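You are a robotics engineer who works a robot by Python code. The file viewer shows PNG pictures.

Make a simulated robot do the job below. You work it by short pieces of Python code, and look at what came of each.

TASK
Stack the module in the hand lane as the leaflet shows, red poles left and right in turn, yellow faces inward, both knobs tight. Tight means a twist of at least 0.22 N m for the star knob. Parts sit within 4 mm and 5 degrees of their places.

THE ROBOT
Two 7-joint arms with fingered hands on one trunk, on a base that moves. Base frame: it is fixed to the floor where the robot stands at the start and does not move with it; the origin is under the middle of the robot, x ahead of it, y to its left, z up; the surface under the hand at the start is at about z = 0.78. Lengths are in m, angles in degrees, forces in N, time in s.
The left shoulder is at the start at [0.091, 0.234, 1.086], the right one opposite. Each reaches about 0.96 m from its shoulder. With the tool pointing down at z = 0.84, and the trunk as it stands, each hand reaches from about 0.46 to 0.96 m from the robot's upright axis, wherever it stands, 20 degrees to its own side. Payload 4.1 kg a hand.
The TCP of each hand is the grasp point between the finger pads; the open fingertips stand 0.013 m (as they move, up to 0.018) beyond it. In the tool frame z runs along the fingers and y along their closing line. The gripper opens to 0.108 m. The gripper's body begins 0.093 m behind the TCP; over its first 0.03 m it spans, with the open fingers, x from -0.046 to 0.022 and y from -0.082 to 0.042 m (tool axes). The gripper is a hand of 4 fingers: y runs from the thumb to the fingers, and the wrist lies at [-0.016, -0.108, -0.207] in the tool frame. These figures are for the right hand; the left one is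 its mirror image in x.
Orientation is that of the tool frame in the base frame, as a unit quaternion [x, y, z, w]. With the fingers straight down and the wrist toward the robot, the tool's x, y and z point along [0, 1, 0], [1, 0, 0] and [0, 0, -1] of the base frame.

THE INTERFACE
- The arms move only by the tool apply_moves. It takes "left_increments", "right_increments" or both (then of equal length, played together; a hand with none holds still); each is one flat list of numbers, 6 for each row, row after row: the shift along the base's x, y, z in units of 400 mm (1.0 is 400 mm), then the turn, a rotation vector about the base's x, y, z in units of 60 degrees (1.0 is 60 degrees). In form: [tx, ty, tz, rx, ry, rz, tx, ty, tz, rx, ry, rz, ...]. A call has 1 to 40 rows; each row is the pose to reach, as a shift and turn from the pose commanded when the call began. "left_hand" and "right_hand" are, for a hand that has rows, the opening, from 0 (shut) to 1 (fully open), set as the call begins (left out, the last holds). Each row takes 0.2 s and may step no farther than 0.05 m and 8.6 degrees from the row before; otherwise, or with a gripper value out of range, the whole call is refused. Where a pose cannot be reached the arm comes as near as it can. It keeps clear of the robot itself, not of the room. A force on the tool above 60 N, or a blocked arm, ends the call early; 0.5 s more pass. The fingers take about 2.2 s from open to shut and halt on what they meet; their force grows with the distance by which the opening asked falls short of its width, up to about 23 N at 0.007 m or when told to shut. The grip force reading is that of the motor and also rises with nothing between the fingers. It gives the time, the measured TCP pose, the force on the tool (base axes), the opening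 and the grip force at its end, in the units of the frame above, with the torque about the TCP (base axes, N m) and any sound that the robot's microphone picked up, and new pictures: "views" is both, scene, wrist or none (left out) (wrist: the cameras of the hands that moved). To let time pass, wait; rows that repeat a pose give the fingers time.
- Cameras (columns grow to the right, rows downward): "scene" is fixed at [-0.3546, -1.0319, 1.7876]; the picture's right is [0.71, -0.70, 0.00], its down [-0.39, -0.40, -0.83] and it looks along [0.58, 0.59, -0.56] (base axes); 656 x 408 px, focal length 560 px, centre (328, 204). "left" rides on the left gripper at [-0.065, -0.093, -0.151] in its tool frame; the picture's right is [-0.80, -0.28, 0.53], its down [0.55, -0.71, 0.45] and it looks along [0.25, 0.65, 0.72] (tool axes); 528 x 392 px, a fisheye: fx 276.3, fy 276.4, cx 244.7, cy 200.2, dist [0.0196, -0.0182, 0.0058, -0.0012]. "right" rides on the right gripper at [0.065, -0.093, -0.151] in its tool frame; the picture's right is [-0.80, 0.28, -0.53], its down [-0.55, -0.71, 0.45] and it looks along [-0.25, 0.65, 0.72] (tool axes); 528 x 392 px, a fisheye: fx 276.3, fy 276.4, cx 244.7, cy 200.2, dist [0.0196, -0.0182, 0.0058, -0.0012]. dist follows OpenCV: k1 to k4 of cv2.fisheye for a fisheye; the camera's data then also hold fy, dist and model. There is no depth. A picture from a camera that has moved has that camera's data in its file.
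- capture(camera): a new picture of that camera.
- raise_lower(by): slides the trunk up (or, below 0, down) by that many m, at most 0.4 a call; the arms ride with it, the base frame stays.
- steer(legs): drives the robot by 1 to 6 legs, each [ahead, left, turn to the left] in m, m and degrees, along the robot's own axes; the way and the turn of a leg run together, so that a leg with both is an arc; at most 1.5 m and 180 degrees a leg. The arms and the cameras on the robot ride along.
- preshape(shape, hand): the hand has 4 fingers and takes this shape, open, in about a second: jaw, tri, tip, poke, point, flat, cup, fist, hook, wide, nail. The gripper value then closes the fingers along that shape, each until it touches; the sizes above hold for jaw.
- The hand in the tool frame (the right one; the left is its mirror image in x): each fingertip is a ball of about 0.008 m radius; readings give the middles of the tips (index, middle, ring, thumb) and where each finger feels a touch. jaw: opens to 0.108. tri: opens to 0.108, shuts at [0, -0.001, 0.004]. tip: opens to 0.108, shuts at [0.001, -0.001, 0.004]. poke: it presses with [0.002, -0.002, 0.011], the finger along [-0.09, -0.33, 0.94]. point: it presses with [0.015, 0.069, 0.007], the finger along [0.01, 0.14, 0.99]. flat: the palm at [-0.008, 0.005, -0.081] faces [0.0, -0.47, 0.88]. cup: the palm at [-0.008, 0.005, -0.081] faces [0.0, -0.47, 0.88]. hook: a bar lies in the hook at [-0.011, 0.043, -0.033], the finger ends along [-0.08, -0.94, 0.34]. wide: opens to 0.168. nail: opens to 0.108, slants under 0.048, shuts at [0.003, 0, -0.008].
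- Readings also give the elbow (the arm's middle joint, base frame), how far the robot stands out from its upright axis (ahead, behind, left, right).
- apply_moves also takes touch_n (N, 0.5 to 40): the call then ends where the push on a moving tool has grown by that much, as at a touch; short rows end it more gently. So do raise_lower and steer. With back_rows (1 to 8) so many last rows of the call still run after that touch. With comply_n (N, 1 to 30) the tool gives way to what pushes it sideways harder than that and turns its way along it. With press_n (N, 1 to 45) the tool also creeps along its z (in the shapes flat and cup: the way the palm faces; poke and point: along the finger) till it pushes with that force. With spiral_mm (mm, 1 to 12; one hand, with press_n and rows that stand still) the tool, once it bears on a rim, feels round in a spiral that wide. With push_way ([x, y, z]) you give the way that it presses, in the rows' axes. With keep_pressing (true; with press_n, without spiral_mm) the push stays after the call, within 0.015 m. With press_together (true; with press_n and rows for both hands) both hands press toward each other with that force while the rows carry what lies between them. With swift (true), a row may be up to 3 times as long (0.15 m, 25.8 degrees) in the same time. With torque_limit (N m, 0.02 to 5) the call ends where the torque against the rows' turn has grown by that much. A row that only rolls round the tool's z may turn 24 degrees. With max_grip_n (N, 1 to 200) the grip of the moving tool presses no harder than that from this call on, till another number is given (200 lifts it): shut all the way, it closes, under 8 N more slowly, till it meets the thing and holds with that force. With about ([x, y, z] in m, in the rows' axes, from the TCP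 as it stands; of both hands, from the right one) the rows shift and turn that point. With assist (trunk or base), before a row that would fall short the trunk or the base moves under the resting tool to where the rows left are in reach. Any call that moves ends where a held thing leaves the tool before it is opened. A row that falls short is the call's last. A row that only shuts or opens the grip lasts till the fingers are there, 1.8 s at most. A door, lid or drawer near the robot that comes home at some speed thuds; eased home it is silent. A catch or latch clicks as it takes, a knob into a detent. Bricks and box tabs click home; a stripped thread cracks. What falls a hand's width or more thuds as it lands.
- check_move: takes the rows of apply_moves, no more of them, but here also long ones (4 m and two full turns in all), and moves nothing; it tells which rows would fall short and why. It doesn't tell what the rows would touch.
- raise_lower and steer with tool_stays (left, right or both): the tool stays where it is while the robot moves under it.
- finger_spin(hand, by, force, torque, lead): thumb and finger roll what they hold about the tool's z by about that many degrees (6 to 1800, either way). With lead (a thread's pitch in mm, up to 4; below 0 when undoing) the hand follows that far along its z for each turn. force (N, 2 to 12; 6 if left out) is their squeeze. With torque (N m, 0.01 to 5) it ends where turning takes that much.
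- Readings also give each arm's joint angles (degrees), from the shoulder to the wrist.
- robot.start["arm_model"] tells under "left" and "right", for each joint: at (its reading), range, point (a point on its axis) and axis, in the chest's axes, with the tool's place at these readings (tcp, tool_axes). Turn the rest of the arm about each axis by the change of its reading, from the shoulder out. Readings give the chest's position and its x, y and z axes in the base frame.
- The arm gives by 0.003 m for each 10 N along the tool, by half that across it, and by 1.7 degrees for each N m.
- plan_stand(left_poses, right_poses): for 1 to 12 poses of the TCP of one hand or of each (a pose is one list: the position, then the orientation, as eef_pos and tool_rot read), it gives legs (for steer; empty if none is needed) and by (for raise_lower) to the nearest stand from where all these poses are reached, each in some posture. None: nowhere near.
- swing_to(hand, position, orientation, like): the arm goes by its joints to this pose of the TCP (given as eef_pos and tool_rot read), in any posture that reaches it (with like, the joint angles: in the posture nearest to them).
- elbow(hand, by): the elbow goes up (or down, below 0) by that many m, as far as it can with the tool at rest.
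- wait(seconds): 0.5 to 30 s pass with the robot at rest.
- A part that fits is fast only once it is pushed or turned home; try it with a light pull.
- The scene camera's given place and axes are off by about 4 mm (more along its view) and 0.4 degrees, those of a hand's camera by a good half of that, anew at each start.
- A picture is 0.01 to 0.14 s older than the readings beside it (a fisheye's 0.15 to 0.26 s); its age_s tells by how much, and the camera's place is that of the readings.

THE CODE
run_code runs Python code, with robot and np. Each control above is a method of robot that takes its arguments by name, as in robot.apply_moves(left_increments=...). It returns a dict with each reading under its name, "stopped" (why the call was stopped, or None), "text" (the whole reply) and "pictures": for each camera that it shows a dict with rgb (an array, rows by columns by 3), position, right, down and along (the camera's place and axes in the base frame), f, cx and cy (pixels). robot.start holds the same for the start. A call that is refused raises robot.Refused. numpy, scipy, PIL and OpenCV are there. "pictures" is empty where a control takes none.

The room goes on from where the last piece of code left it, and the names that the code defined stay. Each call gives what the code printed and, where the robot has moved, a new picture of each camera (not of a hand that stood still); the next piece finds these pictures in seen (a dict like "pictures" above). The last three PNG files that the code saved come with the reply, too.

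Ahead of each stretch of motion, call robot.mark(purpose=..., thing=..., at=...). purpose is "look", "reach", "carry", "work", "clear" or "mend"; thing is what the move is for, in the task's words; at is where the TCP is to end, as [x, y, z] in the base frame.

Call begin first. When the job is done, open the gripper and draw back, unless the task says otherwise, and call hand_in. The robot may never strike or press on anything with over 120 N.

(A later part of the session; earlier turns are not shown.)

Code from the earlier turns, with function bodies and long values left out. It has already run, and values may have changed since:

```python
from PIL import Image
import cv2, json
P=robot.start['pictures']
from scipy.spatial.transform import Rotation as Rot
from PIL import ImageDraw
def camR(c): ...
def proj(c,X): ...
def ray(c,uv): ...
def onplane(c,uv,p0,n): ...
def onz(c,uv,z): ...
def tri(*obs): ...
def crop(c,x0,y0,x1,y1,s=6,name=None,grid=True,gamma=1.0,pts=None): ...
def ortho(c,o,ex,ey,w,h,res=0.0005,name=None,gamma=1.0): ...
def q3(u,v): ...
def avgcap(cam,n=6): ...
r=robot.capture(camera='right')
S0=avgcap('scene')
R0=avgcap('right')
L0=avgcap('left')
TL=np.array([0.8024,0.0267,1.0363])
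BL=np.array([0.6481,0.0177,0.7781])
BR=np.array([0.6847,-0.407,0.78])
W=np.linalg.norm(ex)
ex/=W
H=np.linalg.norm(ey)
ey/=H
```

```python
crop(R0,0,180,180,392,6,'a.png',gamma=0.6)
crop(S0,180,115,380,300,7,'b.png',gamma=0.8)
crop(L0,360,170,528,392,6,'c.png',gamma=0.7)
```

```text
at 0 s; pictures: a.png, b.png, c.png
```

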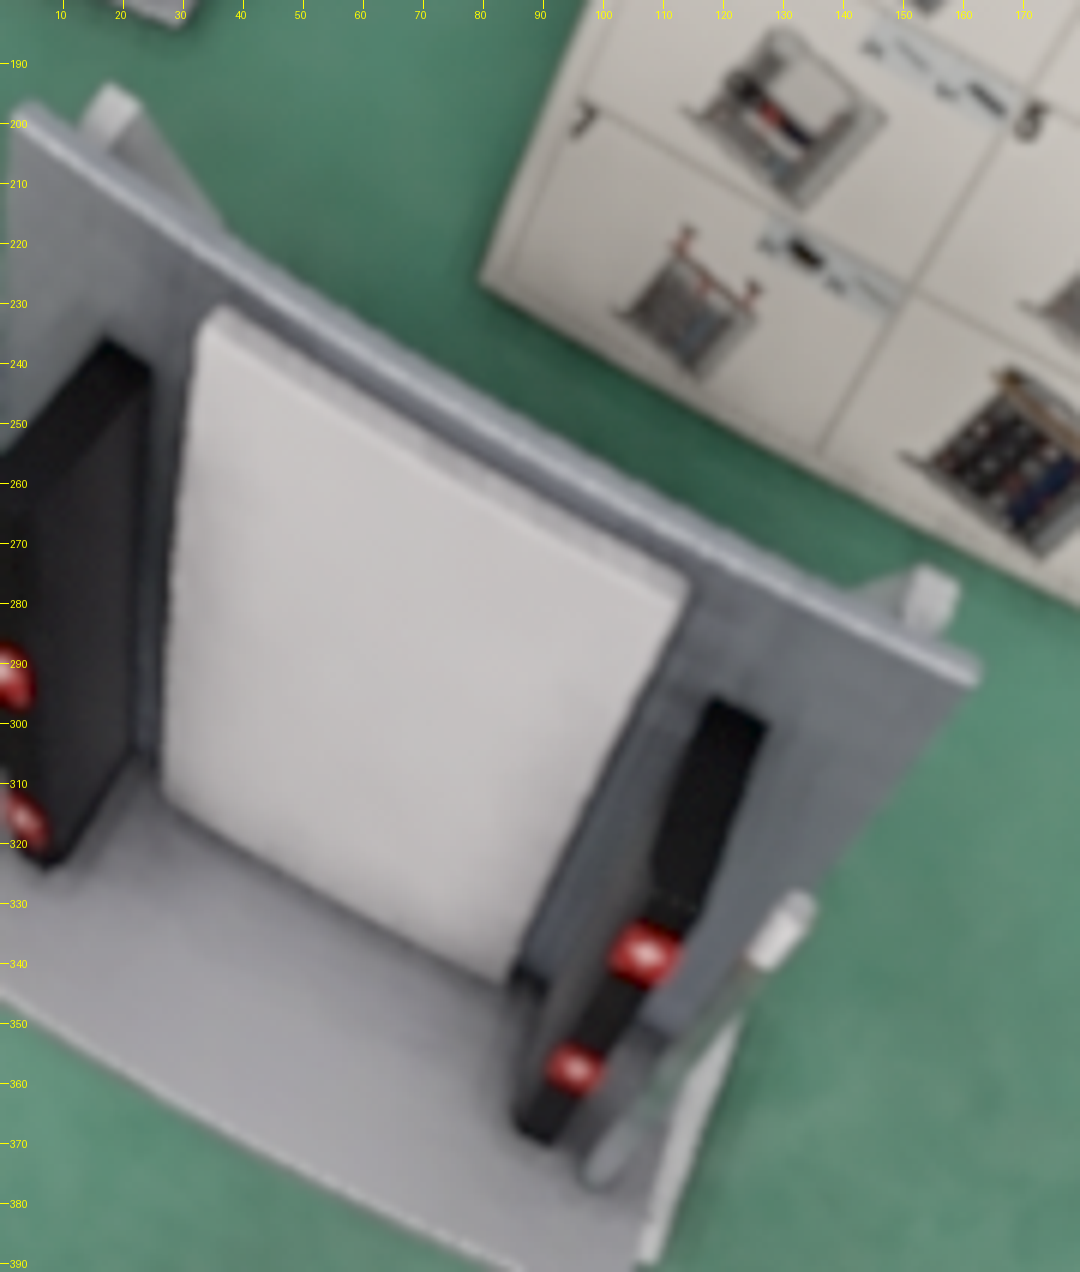

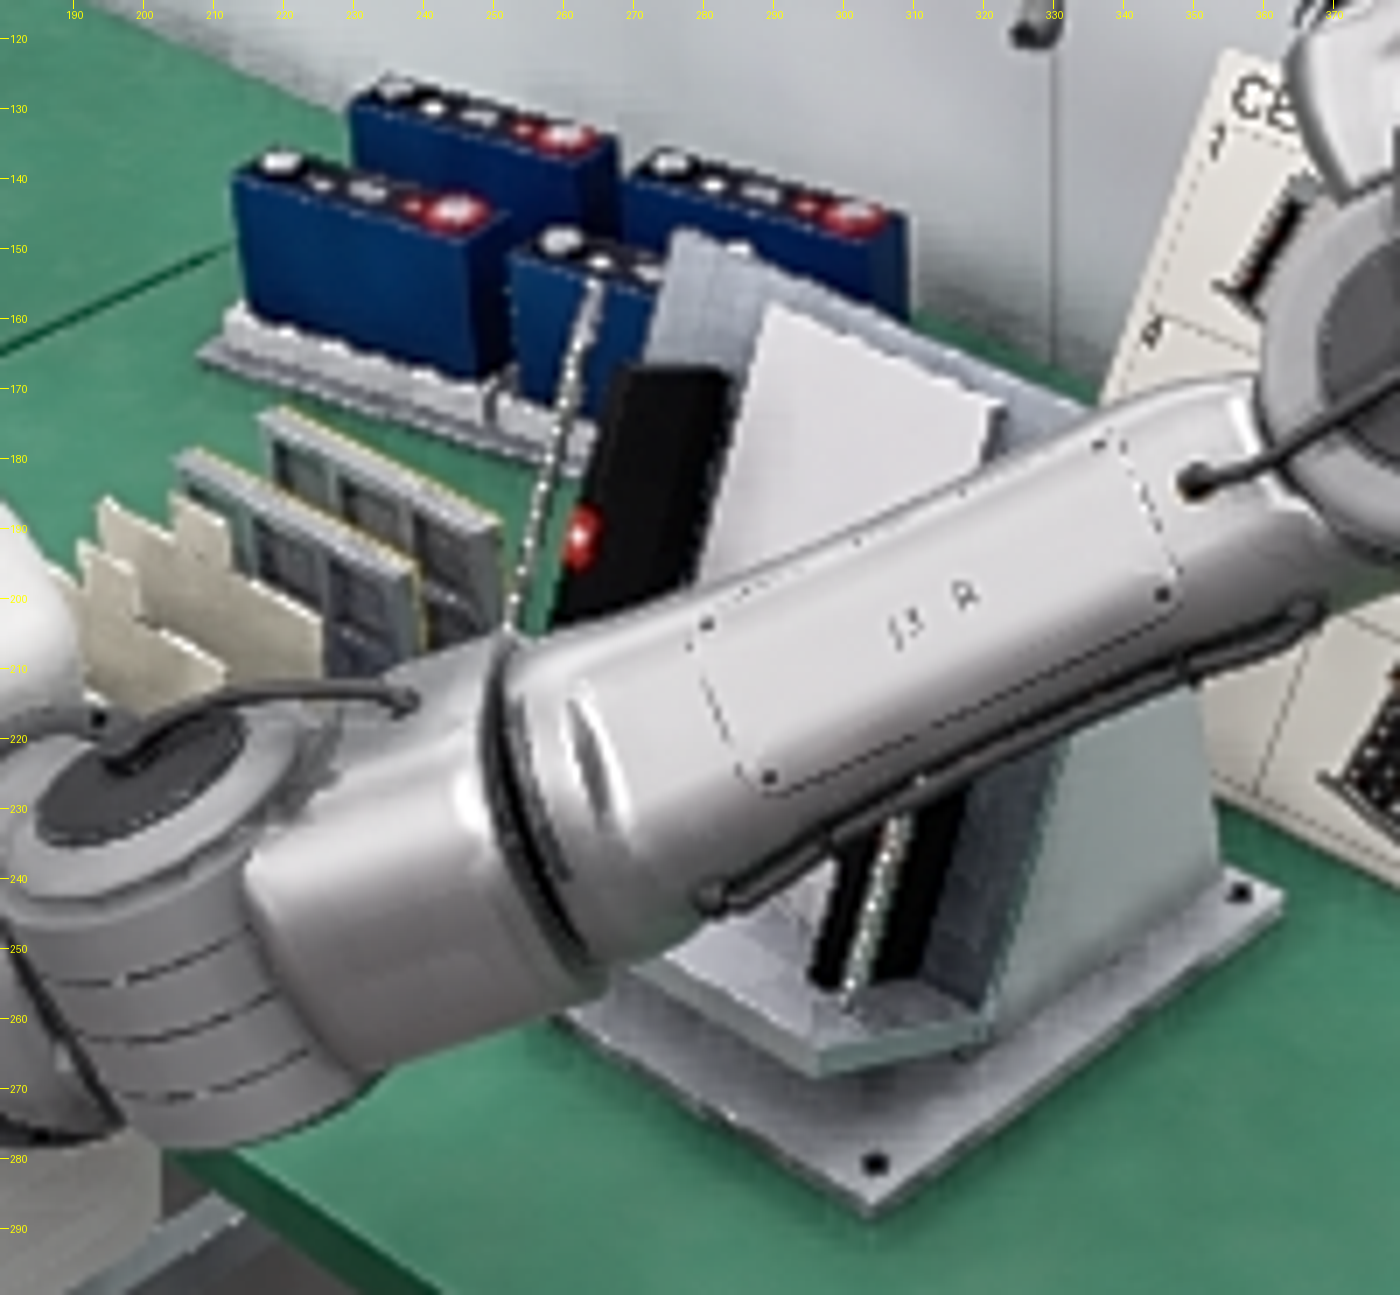

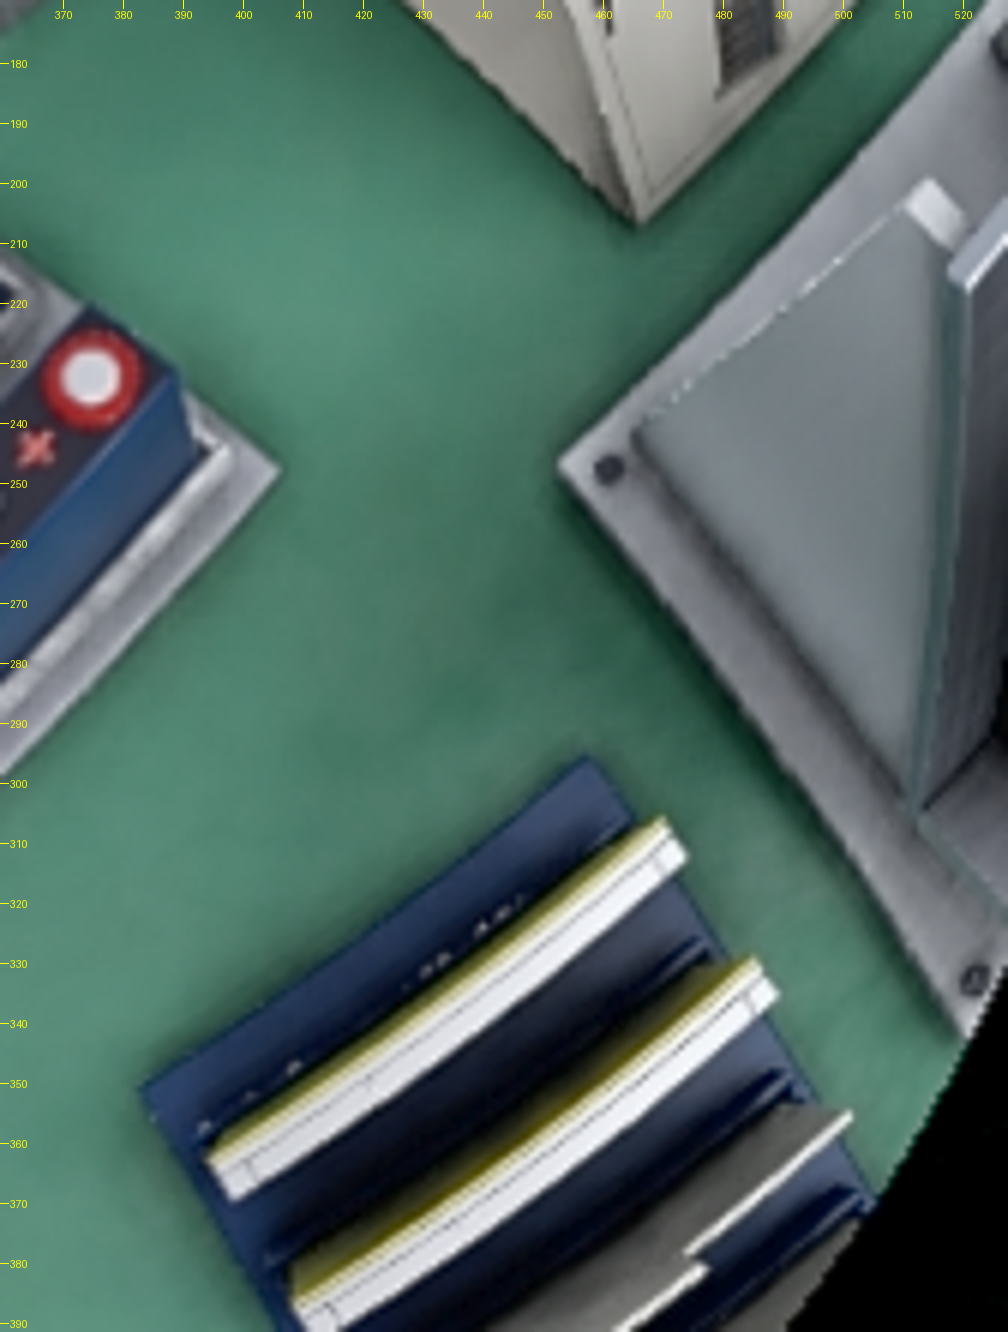

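```python
print('back TL',tri((S0,(275.5,148.5)),(R0,(2,200)),(L0,(520.5,217))))
print('white TL',tri((S0,(289.3,158.5)),(R0,(33.5,236))))
print('white TR',tri((S0,(321,173)),(R0,(112,281))))
print('left dot top',tri((S0,(262,191.5)),(R0,(0.5,292))))
print('rod R bottom',tri((S0,(300.5,257.5)),(R0,(99,375))))
print('rail R bottom front',tri((S0,(297,255.5)),(R0,(91,370))))
print('rail L top back',tri((S0,(283.5,167.5)),(R0,(24.5,241))))
print('ep far left top',tri((S0,(217.5,173.3)),(L0,(396.5,366))))
print('ep far right top',tri((S0,(249.3,189)),(L0,(472,309))))
print('ep near left top',tri((S0,(206,179.3)),(L0,(410.5,389))))
print('ep near right top',tri((S0,(237.5,196)),(L0,(487,332))))
print('sep right top',tri((S0,(225,203.5)),(L0,(501,355.5))))
print('sep tab right',tri((S0,(211.5,189)),(L0,(477,381))))
print('base holes',onz(S0,(304.5,280.7),0.79),onz(S0,(356.7,242),0.79),onz(L0,(461,247.7),0.79),onz(L0,(522,333),0.79))
for nm,uv in dict(farR_red=(339.3,203.3),farR_blk=(300.5,244.3),nearR_red=(374.7,232.3),nearR_blk=(332.7,277),farL_red=(278,267.3),nearL_red=(307.7,302)).items():
    print(nm,onz(L0,uv,0.881))
```

```text
back TL (array([0.5253, 0.0748, 1.0319]), [[-0.8, 0.1], [1.5, -0.8], [0.3, -0.1]])
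white TL (array([0.5159, 0.0065, 1.031 ]), [[-1.2, -0.1], [2.4, -0.4]])
white TR (array([ 0.5271, -0.108 ,  1.0275]), [[-1.1, 0.2], [2.1, -0.9]])
left dot top (array([0.4303, 0.0268, 0.9529]), [[-0.9, -0.2], [1.6, -0.2]])
rod R bottom (array([ 0.3975, -0.1639,  0.8475]), [[-0.7, 0.0], [1.0, -0.4]])
rail R bottom front (array([ 0.3989, -0.148 ,  0.8443]), [[-0.8, 0.0], [1.1, -0.4]])
rail L top back (array([0.5084, 0.0238, 0.9984]), [[-1.0, -0.1], [1.9, -0.3]])
ep far left top (array([0.4656, 0.3031, 0.8789]), [[-1.4, -0.0], [0.5, -2.5]])
ep far right top (array([0.4774, 0.1549, 0.8808]), [[-1.3, 0.2], [0.1, -2.5]])
ep near left top (array([0.4187, 0.2982, 0.8792]), [[-1.4, -0.1], [0.6, -2.6]])
ep near right top (array([0.4296, 0.1509, 0.8796]), [[-1.4, 0.2], [0.2, -2.7]])
sep right top (array([0.3805, 0.1469, 0.8782]), [[-1.7, 0.1], [0.3, -3.0]])
sep tab right (array([0.3762, 0.2029, 0.9053]), [[-1.6, -0.1], [0.5, -3.1]])
base holes [ 0.3877 -0.1911  0.79  ] [ 0.6086 -0.1743  0.79  ] [0.5838 0.0875 0.79  ] [0.3629 0.0705 0.79  ]
farR_red [0.7788 0.2537 0.881 ]
farR_blk [0.7483 0.3615 0.881 ]
nearR_red [0.6858 0.2282 0.881 ]
nearR_blk [0.6557 0.3348 0.881 ]
farL_red [0.7302 0.4229 0.881 ]
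nearL_red [0.6374 0.3961 0.881 ]
at 0 s; pictures: none, as the robot has not moved
```

```python
AM=robot.start['arm_model']
def rotv(a,th):
    a=np.asarray(a,float); a=a/np.linalg.norm(a); K=np.array([[0,-a[2],a[1]],[a[2],0,-a[0]],[-a[1],a[0],0]])
    return np.eye(3)+np.sin(th)*K+(1-np.cos(th))*K@K
ARM={}
for h in ('left','right'):
    m=AM[h]; ax=np.array(m['axis']); ax/=np.linalg.norm(ax,axis=1)[:,None]
    T=np.array(m['tool_axes']).T; U,_,Vt=np.linalg.svd(T)
    ARM[h]=dict(q0=np.array(m['at']),lo=np.array(m['range'])[:,0],hi=np.array(m['range'])[:,1],pt=np.array(m['point']),ax=ax,tcp=np.array(m['tcp']),R=U@Vt)
def fk(h,q):
    m=ARM[h]; R=np.eye(3); t=np.zeros(3); pts=[];axs=[]
    for i in range(7):
        pts.append(R@m['pt'][i]+t); axs.append(R@m['ax'][i])
        Ri=rotv(m['ax'][i],np.radians(q[i]-m['q0'][i])); ti=m['pt'][i]-Ri@m['pt'][i]
        t=R@ti+t; R=R@Ri
    return R@m['tcp']+t,R@m['R'],np.array(pts),np.array(axs)
def chestT(x,y,yaw,dz=0): return np.array([x+0.004,y,1.0689+dz]),rotv([0,0,1],np.radians(yaw))
def ik(h,p,R,ch,q,it=80,center=0.0):
    m=ARM[h]; c,Rc=ch; p=Rc.T@(np.array(p)-c); R=Rc.T@R; q=np.array(q,float)
    mid=(m['lo']+m['hi'])/2; half=(m['hi']-m['lo'])/2
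    for k in range(it):
        pp,RR,pts,axs=fk(h,q)
        e=np.r_[p-pp,0.3*Rot.from_matrix(R@RR.T).as_rotvec()]
        J=np.vstack([np.cross(axs,pp-pts).T,0.3*axs.T])
        Jp=J.T@np.linalg.inv(J@J.T+1e-4*np.eye(6))
        dq=Jp@e
        if center and k<it-8:
            u=(q-mid)/half; g=-center*u**7*180/half
            dq+=(np.eye(7)-np.linalg.pinv(J)@J)@g
        s=np.abs(dq).max()
        if s>0.3: dq*=0.3/s
        q=np.clip(q+np.degrees(dq),m['lo'],m['hi'])
        if np.linalg.norm(e)<2e-4 and not center: break
    pp,RR,pts,axs=fk(h,q)
    err=np.linalg.norm(np.r_[p-pp,0.3*Rot.from_matrix(R@RR.T).as_rotvec()])
    return q,err,(Rc@pts.T).T+c
def margin(h,q): m=ARM[h]; return min((q-m['lo']).min(),(m['hi']-q).min())
def iks(h,p,R,ch,n=12,seed=0):
    rng=np.random.default_rng(seed); m=ARM[h]; out=[]
    for i in range(n):
        q0=m['q0'] if i==0 else rng.uniform(m['lo'],m['hi'])*0.8
        q,e,pts=ik(h,p,R,ch,q0,60,0.3)
        if e<2e-3 and not any(np.abs(q-o[0]).max()<15 for o in out): out.append((q,margin(h,q),pts))
    return sorted(out,key=lambda o:-o[1])
def frame(z,y):
    z=np.array(z,float);z/=np.linalg.norm(z); y=np.array(y,float); y-=z*(y@z); y/=np.linalg.norm(y); return np.stack([np.cross(y,z),y,z],1)
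yaw=np.radians(4.3); tl=np.radians(20)
fwd=np.array([np.cos(yaw),np.sin(yaw),0]); lat=np.array([-np.sin(yaw),np.cos(yaw),0]); up=np.array([0,0,1.])
S_=fwd*np.sin(tl)+up*np.cos(tl); N_=-fwd*np.cos(tl)+up*np.sin(tl)
pts=dict(backTL=[0.5253,0.0748,1.0319],wTL=[0.5159,0.0065,1.031],wTR=[0.5271,-0.108,1.0275],dot=[0.4303,0.0268,0.9529],rodb=[0.3975,-0.1639,0.8475],railb=[0.3989,-0.148,0.8443],railtb=[0.5084,0.0238,0.9984])
O=np.array([0.445,-0.058,0.825])
for k,v in pts.items(): d=np.array(v)-O; print(k,np.array([d@lat,d@N_,d@S_]))
for nm,uv in dict(wBL=(27,311),wBR=(83,343)).items():
    print(nm,onplane(R0,uv,[0.52,-0.05,1.03],N_))
print(fk('left',ARM['left']['q0'])[2]); print(fk('left',np.zeros(7))[2]); print(fk('left',np.zeros(7))[3]); print(fk('left',np.zeros(7))[:2])
```

```text
backTL [ 0.1264 -0.0138  0.2252]
wTL [ 0.059  -0.0005  0.2194]
wTR [-0.056  -0.0041  0.217 ]
dot [0.0857 0.0515 0.1173]
rodb [-0.102   0.0597  0.0022]
railb [-0.0863  0.0561  0.0001]
railtb [ 0.0768 -0.0059  0.1867]
wBL [0.4257 0.0138 0.7848]
wBR [ 0.434  -0.1141  0.7813]
[[0.0658 0.1651 0.0006]
 [0.0871 0.2334 0.0181]
 [0.1528 0.326  0.0353]
 [0.321  0.5273 0.0989]
 [0.3699 0.4697 0.1792]
 [0.467  0.3486 0.354 ]
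 [0.5004 0.3487 0.3103]]
[[ 0.0658  0.1651  0.0006]
 [ 0.0659  0.2388  0.0007]
 [ 0.0663  0.2387 -0.1141]
 [ 0.0989  0.2389 -0.382 ]
 [ 0.0677  0.239  -0.4878]
 [ 0.0685  0.3042 -0.7123]
 [ 0.0687  0.3043 -0.7673]]
[[ 0.0012 -0.9552 -0.296 ]
 [ 1.      0.      0.004 ]
 [-0.0039 -0.0005  1.    ]
 [ 0.     -1.     -0.0005]
 [-0.0039 -0.0004  1.    ]
 [ 0.     -1.     -0.0003]
 [-0.004  -0.0003  1.    ]]
(array([ 0.0313,  0.2881, -0.9428]), array([[-0.0002,  0.801 , -0.5986],
       [ 1.    ,  0.0003,  0.0001],
       [ 0.0003, -0.5986, -0.801 ]]))
at 0 s; pictures: none, as the robot has not moved
```

```python
def pl(c,a,b): n=np.cross(ray(c,a),ray(c,b)); return n/np.linalg.norm(n)
for n in (pl(S0,(300.5,257.5),(308.5,231)),pl(S0,(264.5,155),(252.5,204)),pl(S0,(320,259),(332,222))):
    d=np.cross(n,lat); d/=np.linalg.norm(d); d*=np.sign(d[2]); print(d,np.degrees(np.arccos(d[2])))
tl=np.radians(25)
S_=fwd*np.sin(tl)+up*np.cos(tl); N_=-fwd*np.cos(tl)+up*np.sin(tl)
O=np.array([0.425,-0.06,0.82])
for k,v in pts.items(): d=np.array(v)-O; print(k,np.array([d@lat,d@N_,d@S_]))
for nm,uv in dict(wBL=(27,311),wBR=(83,343)).items():
    X=onplane(R0,uv,[0.52,-0.05,1.029],N_); d=X-O; print(nm,X,np.array([d@lat,d@N_,d@S_]))
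Ln=lambda X:np.array([(X-O)@lat,(X-O)@N_,(X-O)@S_])
p0=np.array([0.3975,-0.1639,0.8475])
for nm,c,uv in (('foot FR',S0,(296,264.3)),('foot BR',S0,(320,259)),('foot front',R0,(0,345)),('foot front',R0,(85,391))):
    X=onplane(c,uv,p0,S_); print(nm,X,Ln(X))
X=onplane(S0,(264.5,155),p0,N_); print('rodL top',X,Ln(X))
X=onplane(R0,(130,334),p0,N_); print('rodR top',X,Ln(X))
for nm,uv in dict(r1=(107.5,338.5),r2=(95.5,357.5),l1=(0.5,292),l2=(3.5,316)).items():
    X=onplane(R0,uv,[0.4303,0.0268,0.9529],N_); print(nm,X,Ln(X))
```

```text
[0.4332 0.0326 0.9007] 25.75145485332601
[0.3986 0.03   0.9166] 23.560709386270727
[0.4522 0.034  0.8912] 26.96934409108495
backTL [ 0.1269 -0.0103  0.2386]
wTL [0.0595 0.0025 0.2316]
wTR [-0.0555 -0.0013  0.2296]
dot [0.0862 0.0455 0.1254]
rodb [-0.1015  0.0435  0.01  ]
railb [-0.0858  0.0398  0.0082]
railtb [ 0.0773 -0.0057  0.1995]
wBL [0.4273 0.0029 0.8393] [0.0626 0.0018 0.0204]
wBR [ 0.4349 -0.1133  0.8368] [-0.0539  0.0018  0.0177]
foot FR [ 0.3565 -0.1958  0.8677] [-0.1303  0.0913  0.01  ]
foot BR [ 0.4518 -0.1841  0.8229] [-0.1257 -0.0146  0.01  ]
foot front [0.3466 0.0116 0.8651] [0.0773 0.0851 0.01  ]
foot front [ 0.3588 -0.1504  0.865 ] [-0.0852  0.085   0.01  ]
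rodL top [0.4715 0.0534 1.0406] [0.1096 0.0435 0.2231]
rodR top [ 0.4774 -0.1573  1.0194] [-0.101   0.0435  0.1998]
r1 [ 0.4595 -0.1372  0.9891] [-0.0795  0.0455  0.1653]
r2 [ 0.4253 -0.1392  0.9154] [-0.079   0.0455  0.0841]
l1 [0.4284 0.0299 0.9493] [0.0894 0.0455 0.1215]
l2 [0.3954 0.0264 0.8781] [0.0884 0.0455 0.0429]
at 0 s; pictures: none, as the robot has not moved
```

```python
def topview(c,xr,yr,z,res=0.0003,name=None,gamma=0.8,step=0.02):
    im=ortho(c,[xr[1],yr[1],z],[0,-1,0],[-1,0,0],yr[1]-yr[0],xr[1]-xr[0],res,None,gamma)
    im=Image.fromarray(im); d=ImageDraw.Draw(im)
    for y in np.arange(np.ceil(yr[0]/step)*step,yr[1],step):
        X=(yr[1]-y)/res; d.line([X,0,X,10],fill=(255,255,0)); d.text((X-12,12),f'{y:.3f}',fill=(255,255,0))
    for x in np.arange(np.ceil(xr[0]/step)*step,xr[1],step):
        Y=(xr[1]-x)/res; d.line([0,Y,10,Y],fill=(255,255,0)); d.text((12,Y-5),f'{x:.3f}',fill=(255,255,0))
    if name: im.save(name)
    return im
topview(L0,(0.56,0.84),(0.17,0.58),0.877,name='a.png')
topview(L0,(0.28,0.55),(0.08,0.38),0.879,name='b.png')
topview(S0,(0.28,0.72),(-0.72,-0.24),0.79,res=0.0004,name='c.png',gamma=1)
```

```text
at 0 s; pictures: a.png, b.png, c.png
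```

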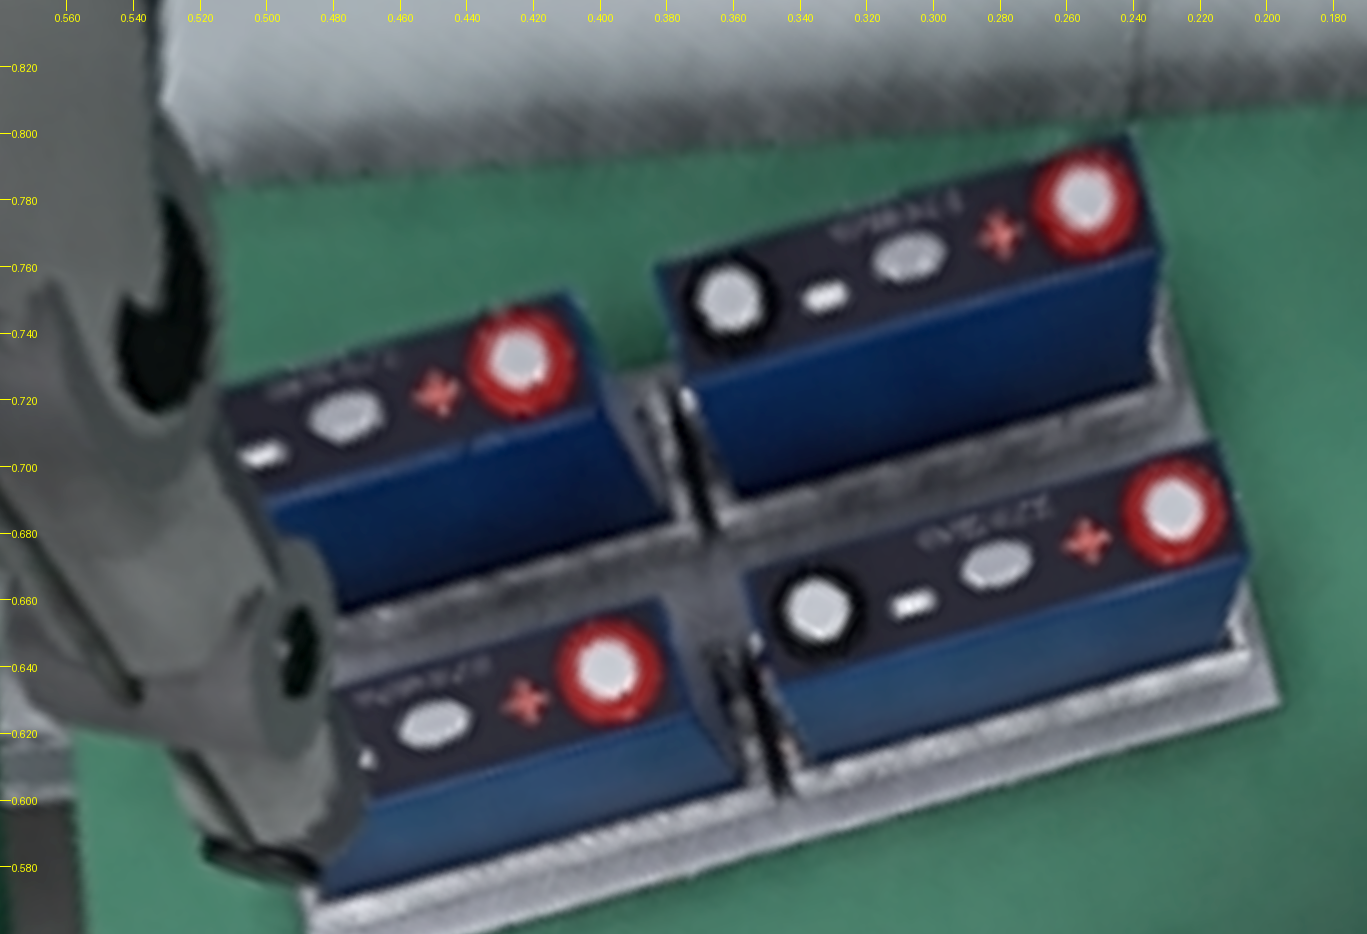

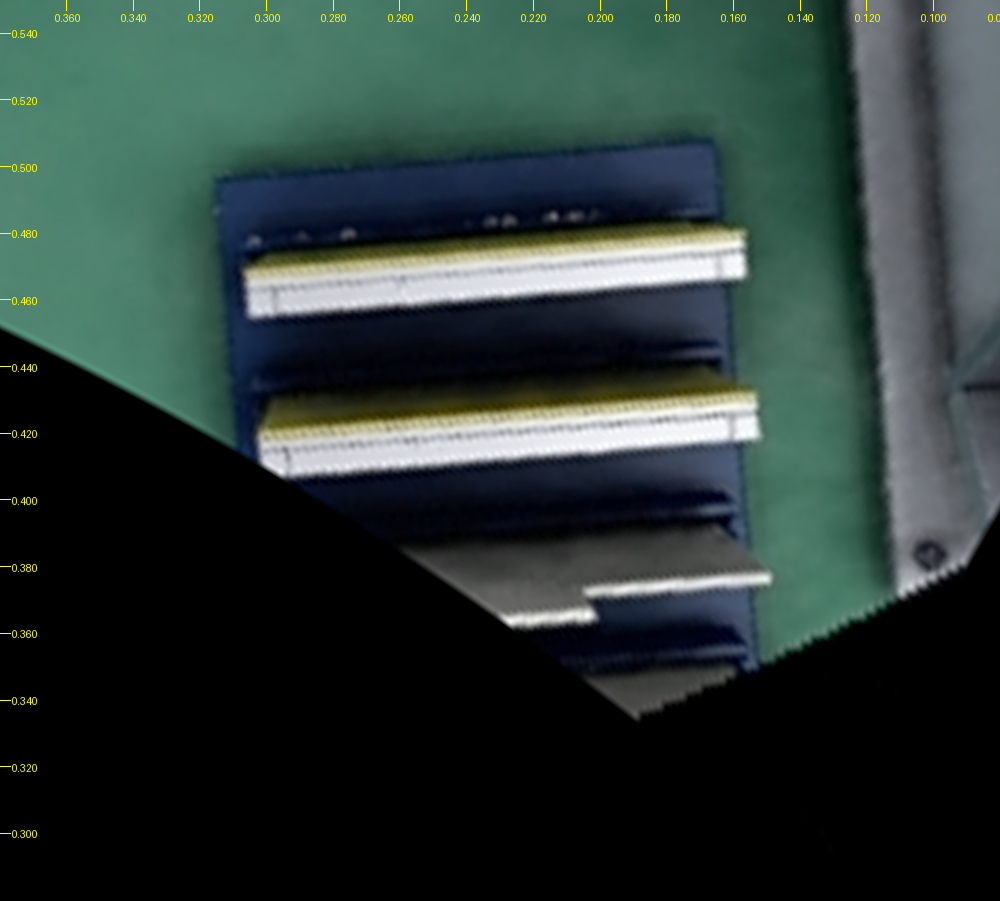

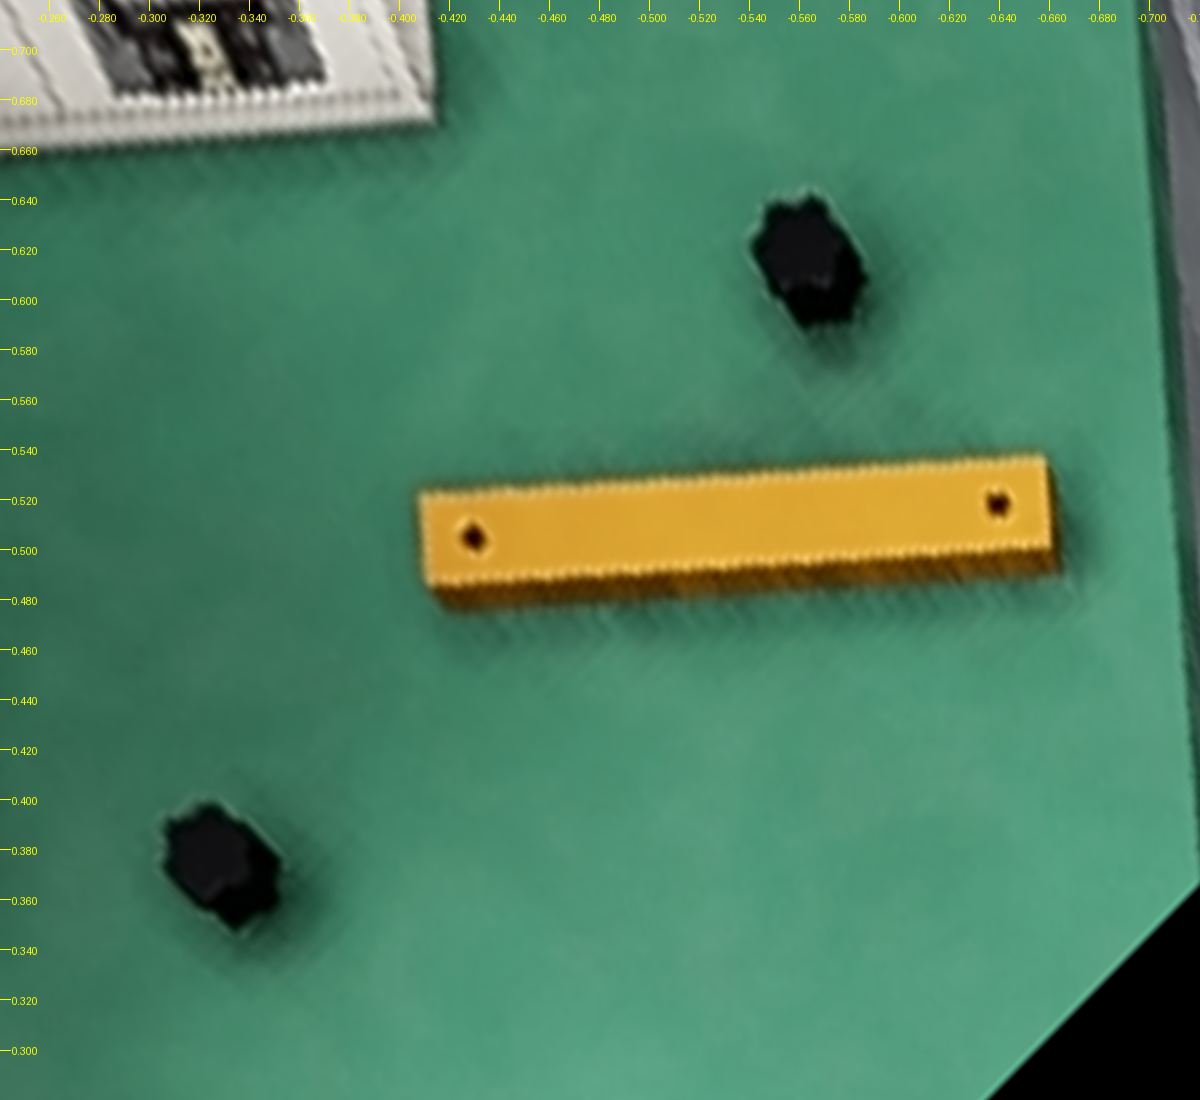

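```python
import time
OL=np.array([0.4305,-0.056,0.831])
def LP(l,n,s): return OL+l*lat+n*N_+s*S_
def yv(a): return np.array([np.cos(np.radians(a)),np.sin(np.radians(a)),0])
def Rpick(a,rev=False,lean=0):
    R=frame([0,0,-1],yv(a)*(-1 if rev else 1)); return R@rotv([0,1,0],np.radians(lean))
def Rplace(top=False,lean=0):
    R=frame(-N_,S_*(-1 if top else 1)); return R@rotv([0,1,0],np.radians(lean))
poses={
'ep1':([0.469,0.231,0.865],Rpick(4.2)),
'ep2':([0.421,0.227,0.865],Rpick(4.2)),
's3':([0.277,0.216,0.895],Rpick(4.2)),
'cFR':([0.765,0.308,0.862],Rpick(15.5)),
'cFL':([0.717,0.477,0.862],Rpick(15.5)),
'cNR_rev':([0.672,0.282,0.862],Rpick(15.5,True)),
'ep_rev':([0.469,0.231,0.865],Rpick(4.2,True)),
'A0':(LP(0,0.10,0.01),Rplace()),
'A0out':(LP(0,0.18,0.04),Rplace()),
'A4':(LP(0,0.09,0.17),Rplace()),
'B0':(LP(0,0.09,0.04),Rplace(True)),
'B4':(LP(0,0.09,0.19),Rplace(True)),
}
t0=time.time()
for st in [(0,0,0,0),(-0.15,0,0,0),(-0.2,0,0,0.1),(-0.2,-0.1,0,0.0),(-0.15,-0.1,0,0.15)]:
    ch=chestT(*st); print(st)
    for k,(p,R) in poses.items():
        o=iks('left',p,R,ch,6)
        print('  ',k,[(np.round(q).astype(int).tolist(),round(m),np.round(pt[3],2).tolist()) for q,m,pt in o[:2]])
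print(time.time()-t0)
```

```text
(0, 0, 0, 0)
   ep1 [([69, 79, -61, 137, -121, 81, -98], 7, [0.29, 0.56, 1.12])]
   ep2 []
   s3 []
   cFR [([80, 61, -77, 75, -112, 61, -126], 46, [0.38, 0.48, 1.12]), ([68, 59, -67, 95, 51, -72, 72], 43, [0.38, 0.49, 1.06])]
   cFL [([50, 72, -47, 96, 55, -67, 54], 48, [0.28, 0.56, 1.04]), ([66, 77, -65, 75, -105, 55, -146], 26, [0.29, 0.56, 1.1])]
   cNR_rev [([92, 42, -94, 53, 133, -108, -136], 7, [0.45, 0.36, 1.14]), ([91, 40, -118, 33, -36, 110, 19], 5, [0.46, 0.35, 1.12])]
   ep_rev [([94, 63, -105, 97, -49, 90, 44], 25, [0.38, 0.47, 1.18]), ([92, 64, -88, 114, 134, -90, -114], 25, [0.37, 0.48, 1.18])]
   A0 [([-6, -1, -78, 119, -101, -73, 64], 22, [0.04, 0.2, 0.69])]
   A0out [([-13, -6, -87, 124, -108, -73, 53], 17, [-0.01, 0.16, 0.7])]
   A4 []
   B0 [([121, 13, -89, 122, -95, 79, 138], 22, [0.41, 0.12, 1.27])]
   B4 [([129, 30, -86, 113, -81, 79, 113], 31, [0.38, 0.21, 1.35]), ([130, 32, -83, 136, 98, -77, -46], 8, [0.37, 0.22, 1.36])]
(-0.15, 0, 0, 0)
   ep1 [([75, 70, -69, 109, -119, 70, -114], 35, [0.19, 0.52, 1.12]), ([67, 69, -71, 128, 47, -77, 84], 16, [0.18, 0.53, 1.08])]
   ep2 [([74, 72, -68, 119, -120, 74, -108], 25, [0.18, 0.54, 1.12]), ([64, 72, -70, 137, 45, -80, 89], 7, [0.17, 0.55, 1.08])]
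   s3 [([79, 79, -65, 144, -115, 85, -90], 0, [0.15, 0.55, 1.16])]
   cFR [([78, 31, -59, 36, 54, -61, 40], 34, [0.31, 0.31, 1.05]), ([83, 27, -3, 7, -164, 55, -172], 0, [0.32, 0.3, 1.09])]
   cFL [([69, 47, -49, 46, 56, -61, 28], 44, [0.27, 0.43, 1.03])]
   cNR_rev []
   ep_rev [([96, 45, -114, 57, -42, 102, 24], 13, [0.29, 0.37, 1.16]), ([95, 47, -95, 75, 134, -102, -132], 13, [0.29, 0.38, 1.17])]
   A0 [([16, 1, -65, 110, -81, -76, 68], 24, [0.04, 0.21, 0.7])]
   A0out [([14, -5, -70, 119, -83, -81, 53], 18, [0.02, 0.17, 0.7])]
   A4 [([39, -1, -54, 114, -60, -85, 52], 22, [0.17, 0.18, 0.78])]
   B0 [([108, 24, -88, 106, -102, 80, 111], 35, [0.31, 0.21, 1.22]), ([113, 26, -99, 129, 73, -75, -46], 15, [0.29, 0.21, 1.25])]
   B4 [([115, 32, -82, 94, -91, 84, 91], 31, [0.28, 0.25, 1.28]), ([122, 34, -91, 118, 90, -76, -67], 26, [0.26, 0.25, 1.31])]
(-0.2, 0, 0, 0.1)
   ep1 [([69, 61, -74, 97, -127, 61, -115], 37, [0.17, 0.5, 1.17]), ([53, 58, -65, 113, 36, -73, 77], 31, [0.14, 0.5, 1.08])]
   ep2 [([65, 64, -70, 107, -130, 66, -110], 34, [0.15, 0.51, 1.16]), ([51, 61, -67, 122, 33, -76, 82], 22, [0.13, 0.52, 1.08])]
   s3 [([62, 71, -65, 135, -133, 81, -94], 9, [0.11, 0.55, 1.17])]
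   cFR []
   cFL []
   cNR_rev []
   ep_rev [([85, 33, -93, 52, 125, -104, -143], 11, [0.27, 0.32, 1.18]), ([84, 31, -115, 29, -44, 106, 12], 9, [0.27, 0.31, 1.16])]
   A0 [([17, 6, -64, 94, -83, -73, 88], 29, [0.0, 0.24, 0.81])]
   A0out [([12, 2, -66, 106, -85, -75, 74], 25, [-0.03, 0.22, 0.8])]
   A4 [([34, 5, -57, 102, -64, -76, 71], 28, [0.1, 0.23, 0.86])]
   B0 [([96, 20, -92, 97, -114, 76, 107], 39, [0.27, 0.21, 1.23]), ([97, 22, -102, 119, 58, -77, -51], 25, [0.27, 0.22, 1.23])]
   B4 [([105, 28, -86, 89, -101, 79, 89], 36, [0.26, 0.24, 1.3]), ([109, 29, -95, 112, 76, -74, -67], 32, [0.25, 0.24, 1.33])]
(-0.2, -0.1, 0, 0.0)
   ep1 [([68, 75, -64, 96, -112, 61, -134], 38, [0.11, 0.45, 1.11]), ([55, 72, -56, 116, 52, -70, 65], 28, [0.1, 0.46, 1.05])]
   ep2 [([62, 79, -57, 106, -115, 65, -129], 38, [0.08, 0.47, 1.1]), ([50, 76, -53, 125, 50, -72, 69], 19, [0.07, 0.47, 1.05])]
   s3 [([44, 91, -33, 131, -112, 74, -119], 13, [-0.01, 0.5, 1.11]), ([127, -10, 131, 132, -64, -71, -98], 12, [0.18, -0.08, 1.24])]
   cFR []
   cFL []
   cNR_rev []
   ep_rev [([93, 44, -100, 53, 130, -111, -151], 4, [0.25, 0.27, 1.15]), ([101, 9, 128, 53, 50, 111, -37], 4, [0.27, 0.09, 1.14])]
   A0 [([15, 14, -55, 118, -72, -69, 70], 26, [-0.01, 0.2, 0.71])]
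   A0out [([11, 6, -57, 130, -74, -71, 52], 14, [-0.03, 0.15, 0.7])]
   A4 [([35, 10, -44, 121, -51, -76, 52], 23, [0.12, 0.16, 0.77])]
   B0 [([103, 40, -90, 112, -106, 77, 101], 32, [0.25, 0.22, 1.21]), ([104, 42, -98, 134, 66, -77, -57], 10, [0.24, 0.23, 1.21])]
   B4 [([105, 45, -77, 97, -96, 86, 80], 29, [0.23, 0.24, 1.24]), ([115, 47, -91, 121, 86, -76, -77], 23, [0.2, 0.24, 1.29])]
(-0.15, -0.1, 0, 0.15)
   ep1 [([50, 72, -61, 102, -130, 54, -123], 34, [0.13, 0.46, 1.18]), ([31, 63, -49, 116, 31, -67, 66], 28, [0.1, 0.45, 1.08])]
   ep2 [([41, 74, -53, 111, -134, 59, -120], 30, [0.1, 0.48, 1.16]), ([25, 66, -47, 125, 27, -69, 69], 19, [0.06, 0.47, 1.08])]
   s3 [([12, 77, -22, 137, -138, 73, -117], 7, [-0.01, 0.51, 1.14]), ([106, -10, 139, 138, -37, -81, -115], 6, [0.28, -0.04, 1.27])]
   cFR []
   cFL []
   cNR_rev []
   ep_rev [([79, 45, -110, 45, -52, 98, 11], 17, [0.28, 0.3, 1.21]), ([78, 47, -93, 68, 120, -98, -145], 17, [0.28, 0.31, 1.22])]
   A0 [([5, 19, -62, 103, -90, -69, 97], 41, [-0.03, 0.24, 0.85])]
   A0out [([-1, 17, -64, 116, -93, -69, 84], 28, [-0.07, 0.23, 0.85])]
   A4 [([18, 17, -55, 115, -70, -69, 74], 29, [0.06, 0.22, 0.87])]
   B0 [([91, 30, -99, 116, -124, 76, 118], 28, [0.32, 0.18, 1.26]), ([85, 33, -108, 133, 42, -83, -47], 11, [0.32, 0.22, 1.22])]
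   B4 [([100, 40, -89, 110, -108, 77, 99], 34, [0.3, 0.23, 1.34]), ([101, 42, -98, 132, 63, -77, -59], 12, [0.3, 0.24, 1.34])]
31.47875738143921
at 0 s; pictures: none, as the robot has not moved
```

```python
qR=np.array([94,63,-105,97,-49,90,44.]); qN=np.array([75,70,-69,109,-119,70,-114.]); qB=np.array([108,24,-88,106,-102,80,111.])
T={
'ep1r':([0.469,0.231,0.865],Rpick(4.2,True),qR),
'ep2':([0.421,0.227,0.865],Rpick(4.2),qN),
's3r':([0.277,0.216,0.895],Rpick(4.2,True),qR),
'cFR':([0.765,0.308,0.862],Rpick(15.5),qN),
'cFL':([0.717,0.477,0.862],Rpick(15.5),qN),
'cNRr':([0.672,0.282,0.862],Rpick(15.5,True),qR),
'cNRr_up':([0.672,0.282,0.99],Rpick(15.5,True),qR),
'cNLr':([0.625,0.451,0.862],Rpick(15.5,True),qR),
'cNLr_up':([0.625,0.451,0.99],Rpick(15.5,True),qR),
'B0':(LP(0,0.14,0.04),Rplace(True),qB),
'B4':(LP(0,0.14,0.21),Rplace(True),qB),
}
res=[];t0=time.time()
for x in (-0.06,-0.12):
 for y in (0.05,0.15,0.25):
  for yw in (0,-15,-30):
   for dz in (0.05,0.15):
    ch=chestT(x,y,yw,dz); ms=[]
    for k,(p,R,q0) in T.items():
        q,e,pt=ik('left',p,R,ch,q0,35,0.3); ms.append(round(margin('left',q)) if e<2e-3 else -round(e*1000))
    res.append((min(ms),x,y,yw,dz,ms))
res.sort(key=lambda r:-r[0])
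print(list(T)); 
for r in res[:14]: print(r)
print(time.time()-t0)
```

```text
['ep1r', 'ep2', 's3r', 'cFR', 'cFL', 'cNRr', 'cNRr_up', 'cNLr', 'cNLr_up', 'B0', 'B4']
(10, -0.06, 0.25, -30, 0.15, [42, 10, 22, 40, 38, 23, 18, 27, 19, 27, 36])
(8, -0.06, 0.15, -15, 0.15, [36, 9, 23, 43, 44, 10, 8, 18, 12, 23, 38])
(5, -0.06, 0.25, -30, 0.05, [37, 5, 16, 45, 47, 19, 11, 21, 10, 32, 33])
(3, -0.06, 0.05, -15, 0.15, [34, 3, 18, 46, 40, 9, 6, 12, 6, 22, 28])
(1, -0.06, 0.15, -15, 0.05, [31, 5, 18, 48, 51, 9, 1, 13, 4, 30, 35])
(-6, -0.06, 0.25, -15, 0.05, [33, 16, 27, 49, 46, 7, -6, 17, 8, 19, 32])
(-8, -0.06, 0.15, -30, 0.15, [41, -8, 13, 40, 45, 23, 16, 24, 15, 20, 35])
(-8, -0.12, 0.15, -30, 0.15, [36, 8, 22, 48, 51, -8, 4, 14, 8, 29, 36])
(-9, -0.06, 0.05, -15, 0.05, [28, -9, 12, 51, 34, 7, -7, 8, -9, 24, 31])
(-14, -0.12, 0.05, -30, 0.15, [34, 5, 19, 50, 26, -14, 0, -14, 0, 20, 22])
(-16, -0.12, 0.25, -30, 0.15, [36, 17, 30, 46, 45, -16, 3, 19, 12, 33, 36])
(-23, -0.12, 0.15, -30, 0.05, [29, 3, 17, 52, 44, 5, -23, 10, -5, 33, 33])
(-29, -0.12, 0.25, -30, 0.05, [31, 12, 24, 50, 51, 4, -29, 14, 4, 37, 32])
(-41, -0.06, 0.05, -30, 0.15, [40, -41, 10, 45, 44, 20, 13, 19, 10, 11, 17])
18.185125589370728
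at 0 s; pictures: none, as the robot has not moved
```

```python
for nm,uv in dict(leg1=q3(487,1088),leg2=q3(425,1030)).items(): print(nm,onz(S0,uv,0))
for z in (0.15,0.25):
  for uv in (q3(455,1155),q3(485,1132),q3(675,1132),q3(770,1220)): print('base',z,onz(S0,uv,z))
print('chest', [onplane(S0,uv,[0,-0.15,0],[0,1,0]) for uv in (q3(570,620),q3(605,860),q3(430,965),q3(390,715))])
print('head',onplane(S0,q3(500,400),[0,0,0],[0,1,0]))
crop(S0,100,270,300,408,6,'a.png',gamma=0.6)
def quat(R): return Rot.from_matrix(R).as_quat().tolist()
pl_=[list(p)+quat(R) for k,(p,R,q) in T.items()]
r=robot.plan_stand(left_poses=[[float(x) for x in p] for p in pl_]); print(r)
```

```text
leg1 [0.2355 0.5174 0.    ]
leg2 [0.2278 0.6681 0.    ]
base 0.15 [0.1065 0.3256 0.15  ]
base 0.15 [0.1492 0.3303 0.15  ]
base 0.15 [0.311  0.1706 0.15  ]
base 0.15 [ 0.3149 -0.0058  0.15  ]
base 0.25 [0.0783 0.2427 0.25  ]
base 0.25 [0.1184 0.2471 0.25  ]
base 0.25 [0.2704 0.0972 0.25  ]
base 0.25 [ 0.2741 -0.0685  0.25  ]
chest [array([ 0.1147, -0.15  ,  1.1384]), array([ 0.1106, -0.15  ,  0.9203]), array([-0.0373, -0.15  ,  0.9152]), array([-0.0221, -0.15  ,  1.1297])]
head [0.1681 0.     1.2339]
{'stopped': None, 'text': 'legs: [[0.075, 0.15, 0.0], [0.0, 0.0, -15.0]]\nby: 0.2', 'legs': [[0.075, 0.15, 0.0], [0.0, 0.0, -15.0]], 'by': 0.2, 'pictures': {}}
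at 0 s; pictures: scene, a.png
```

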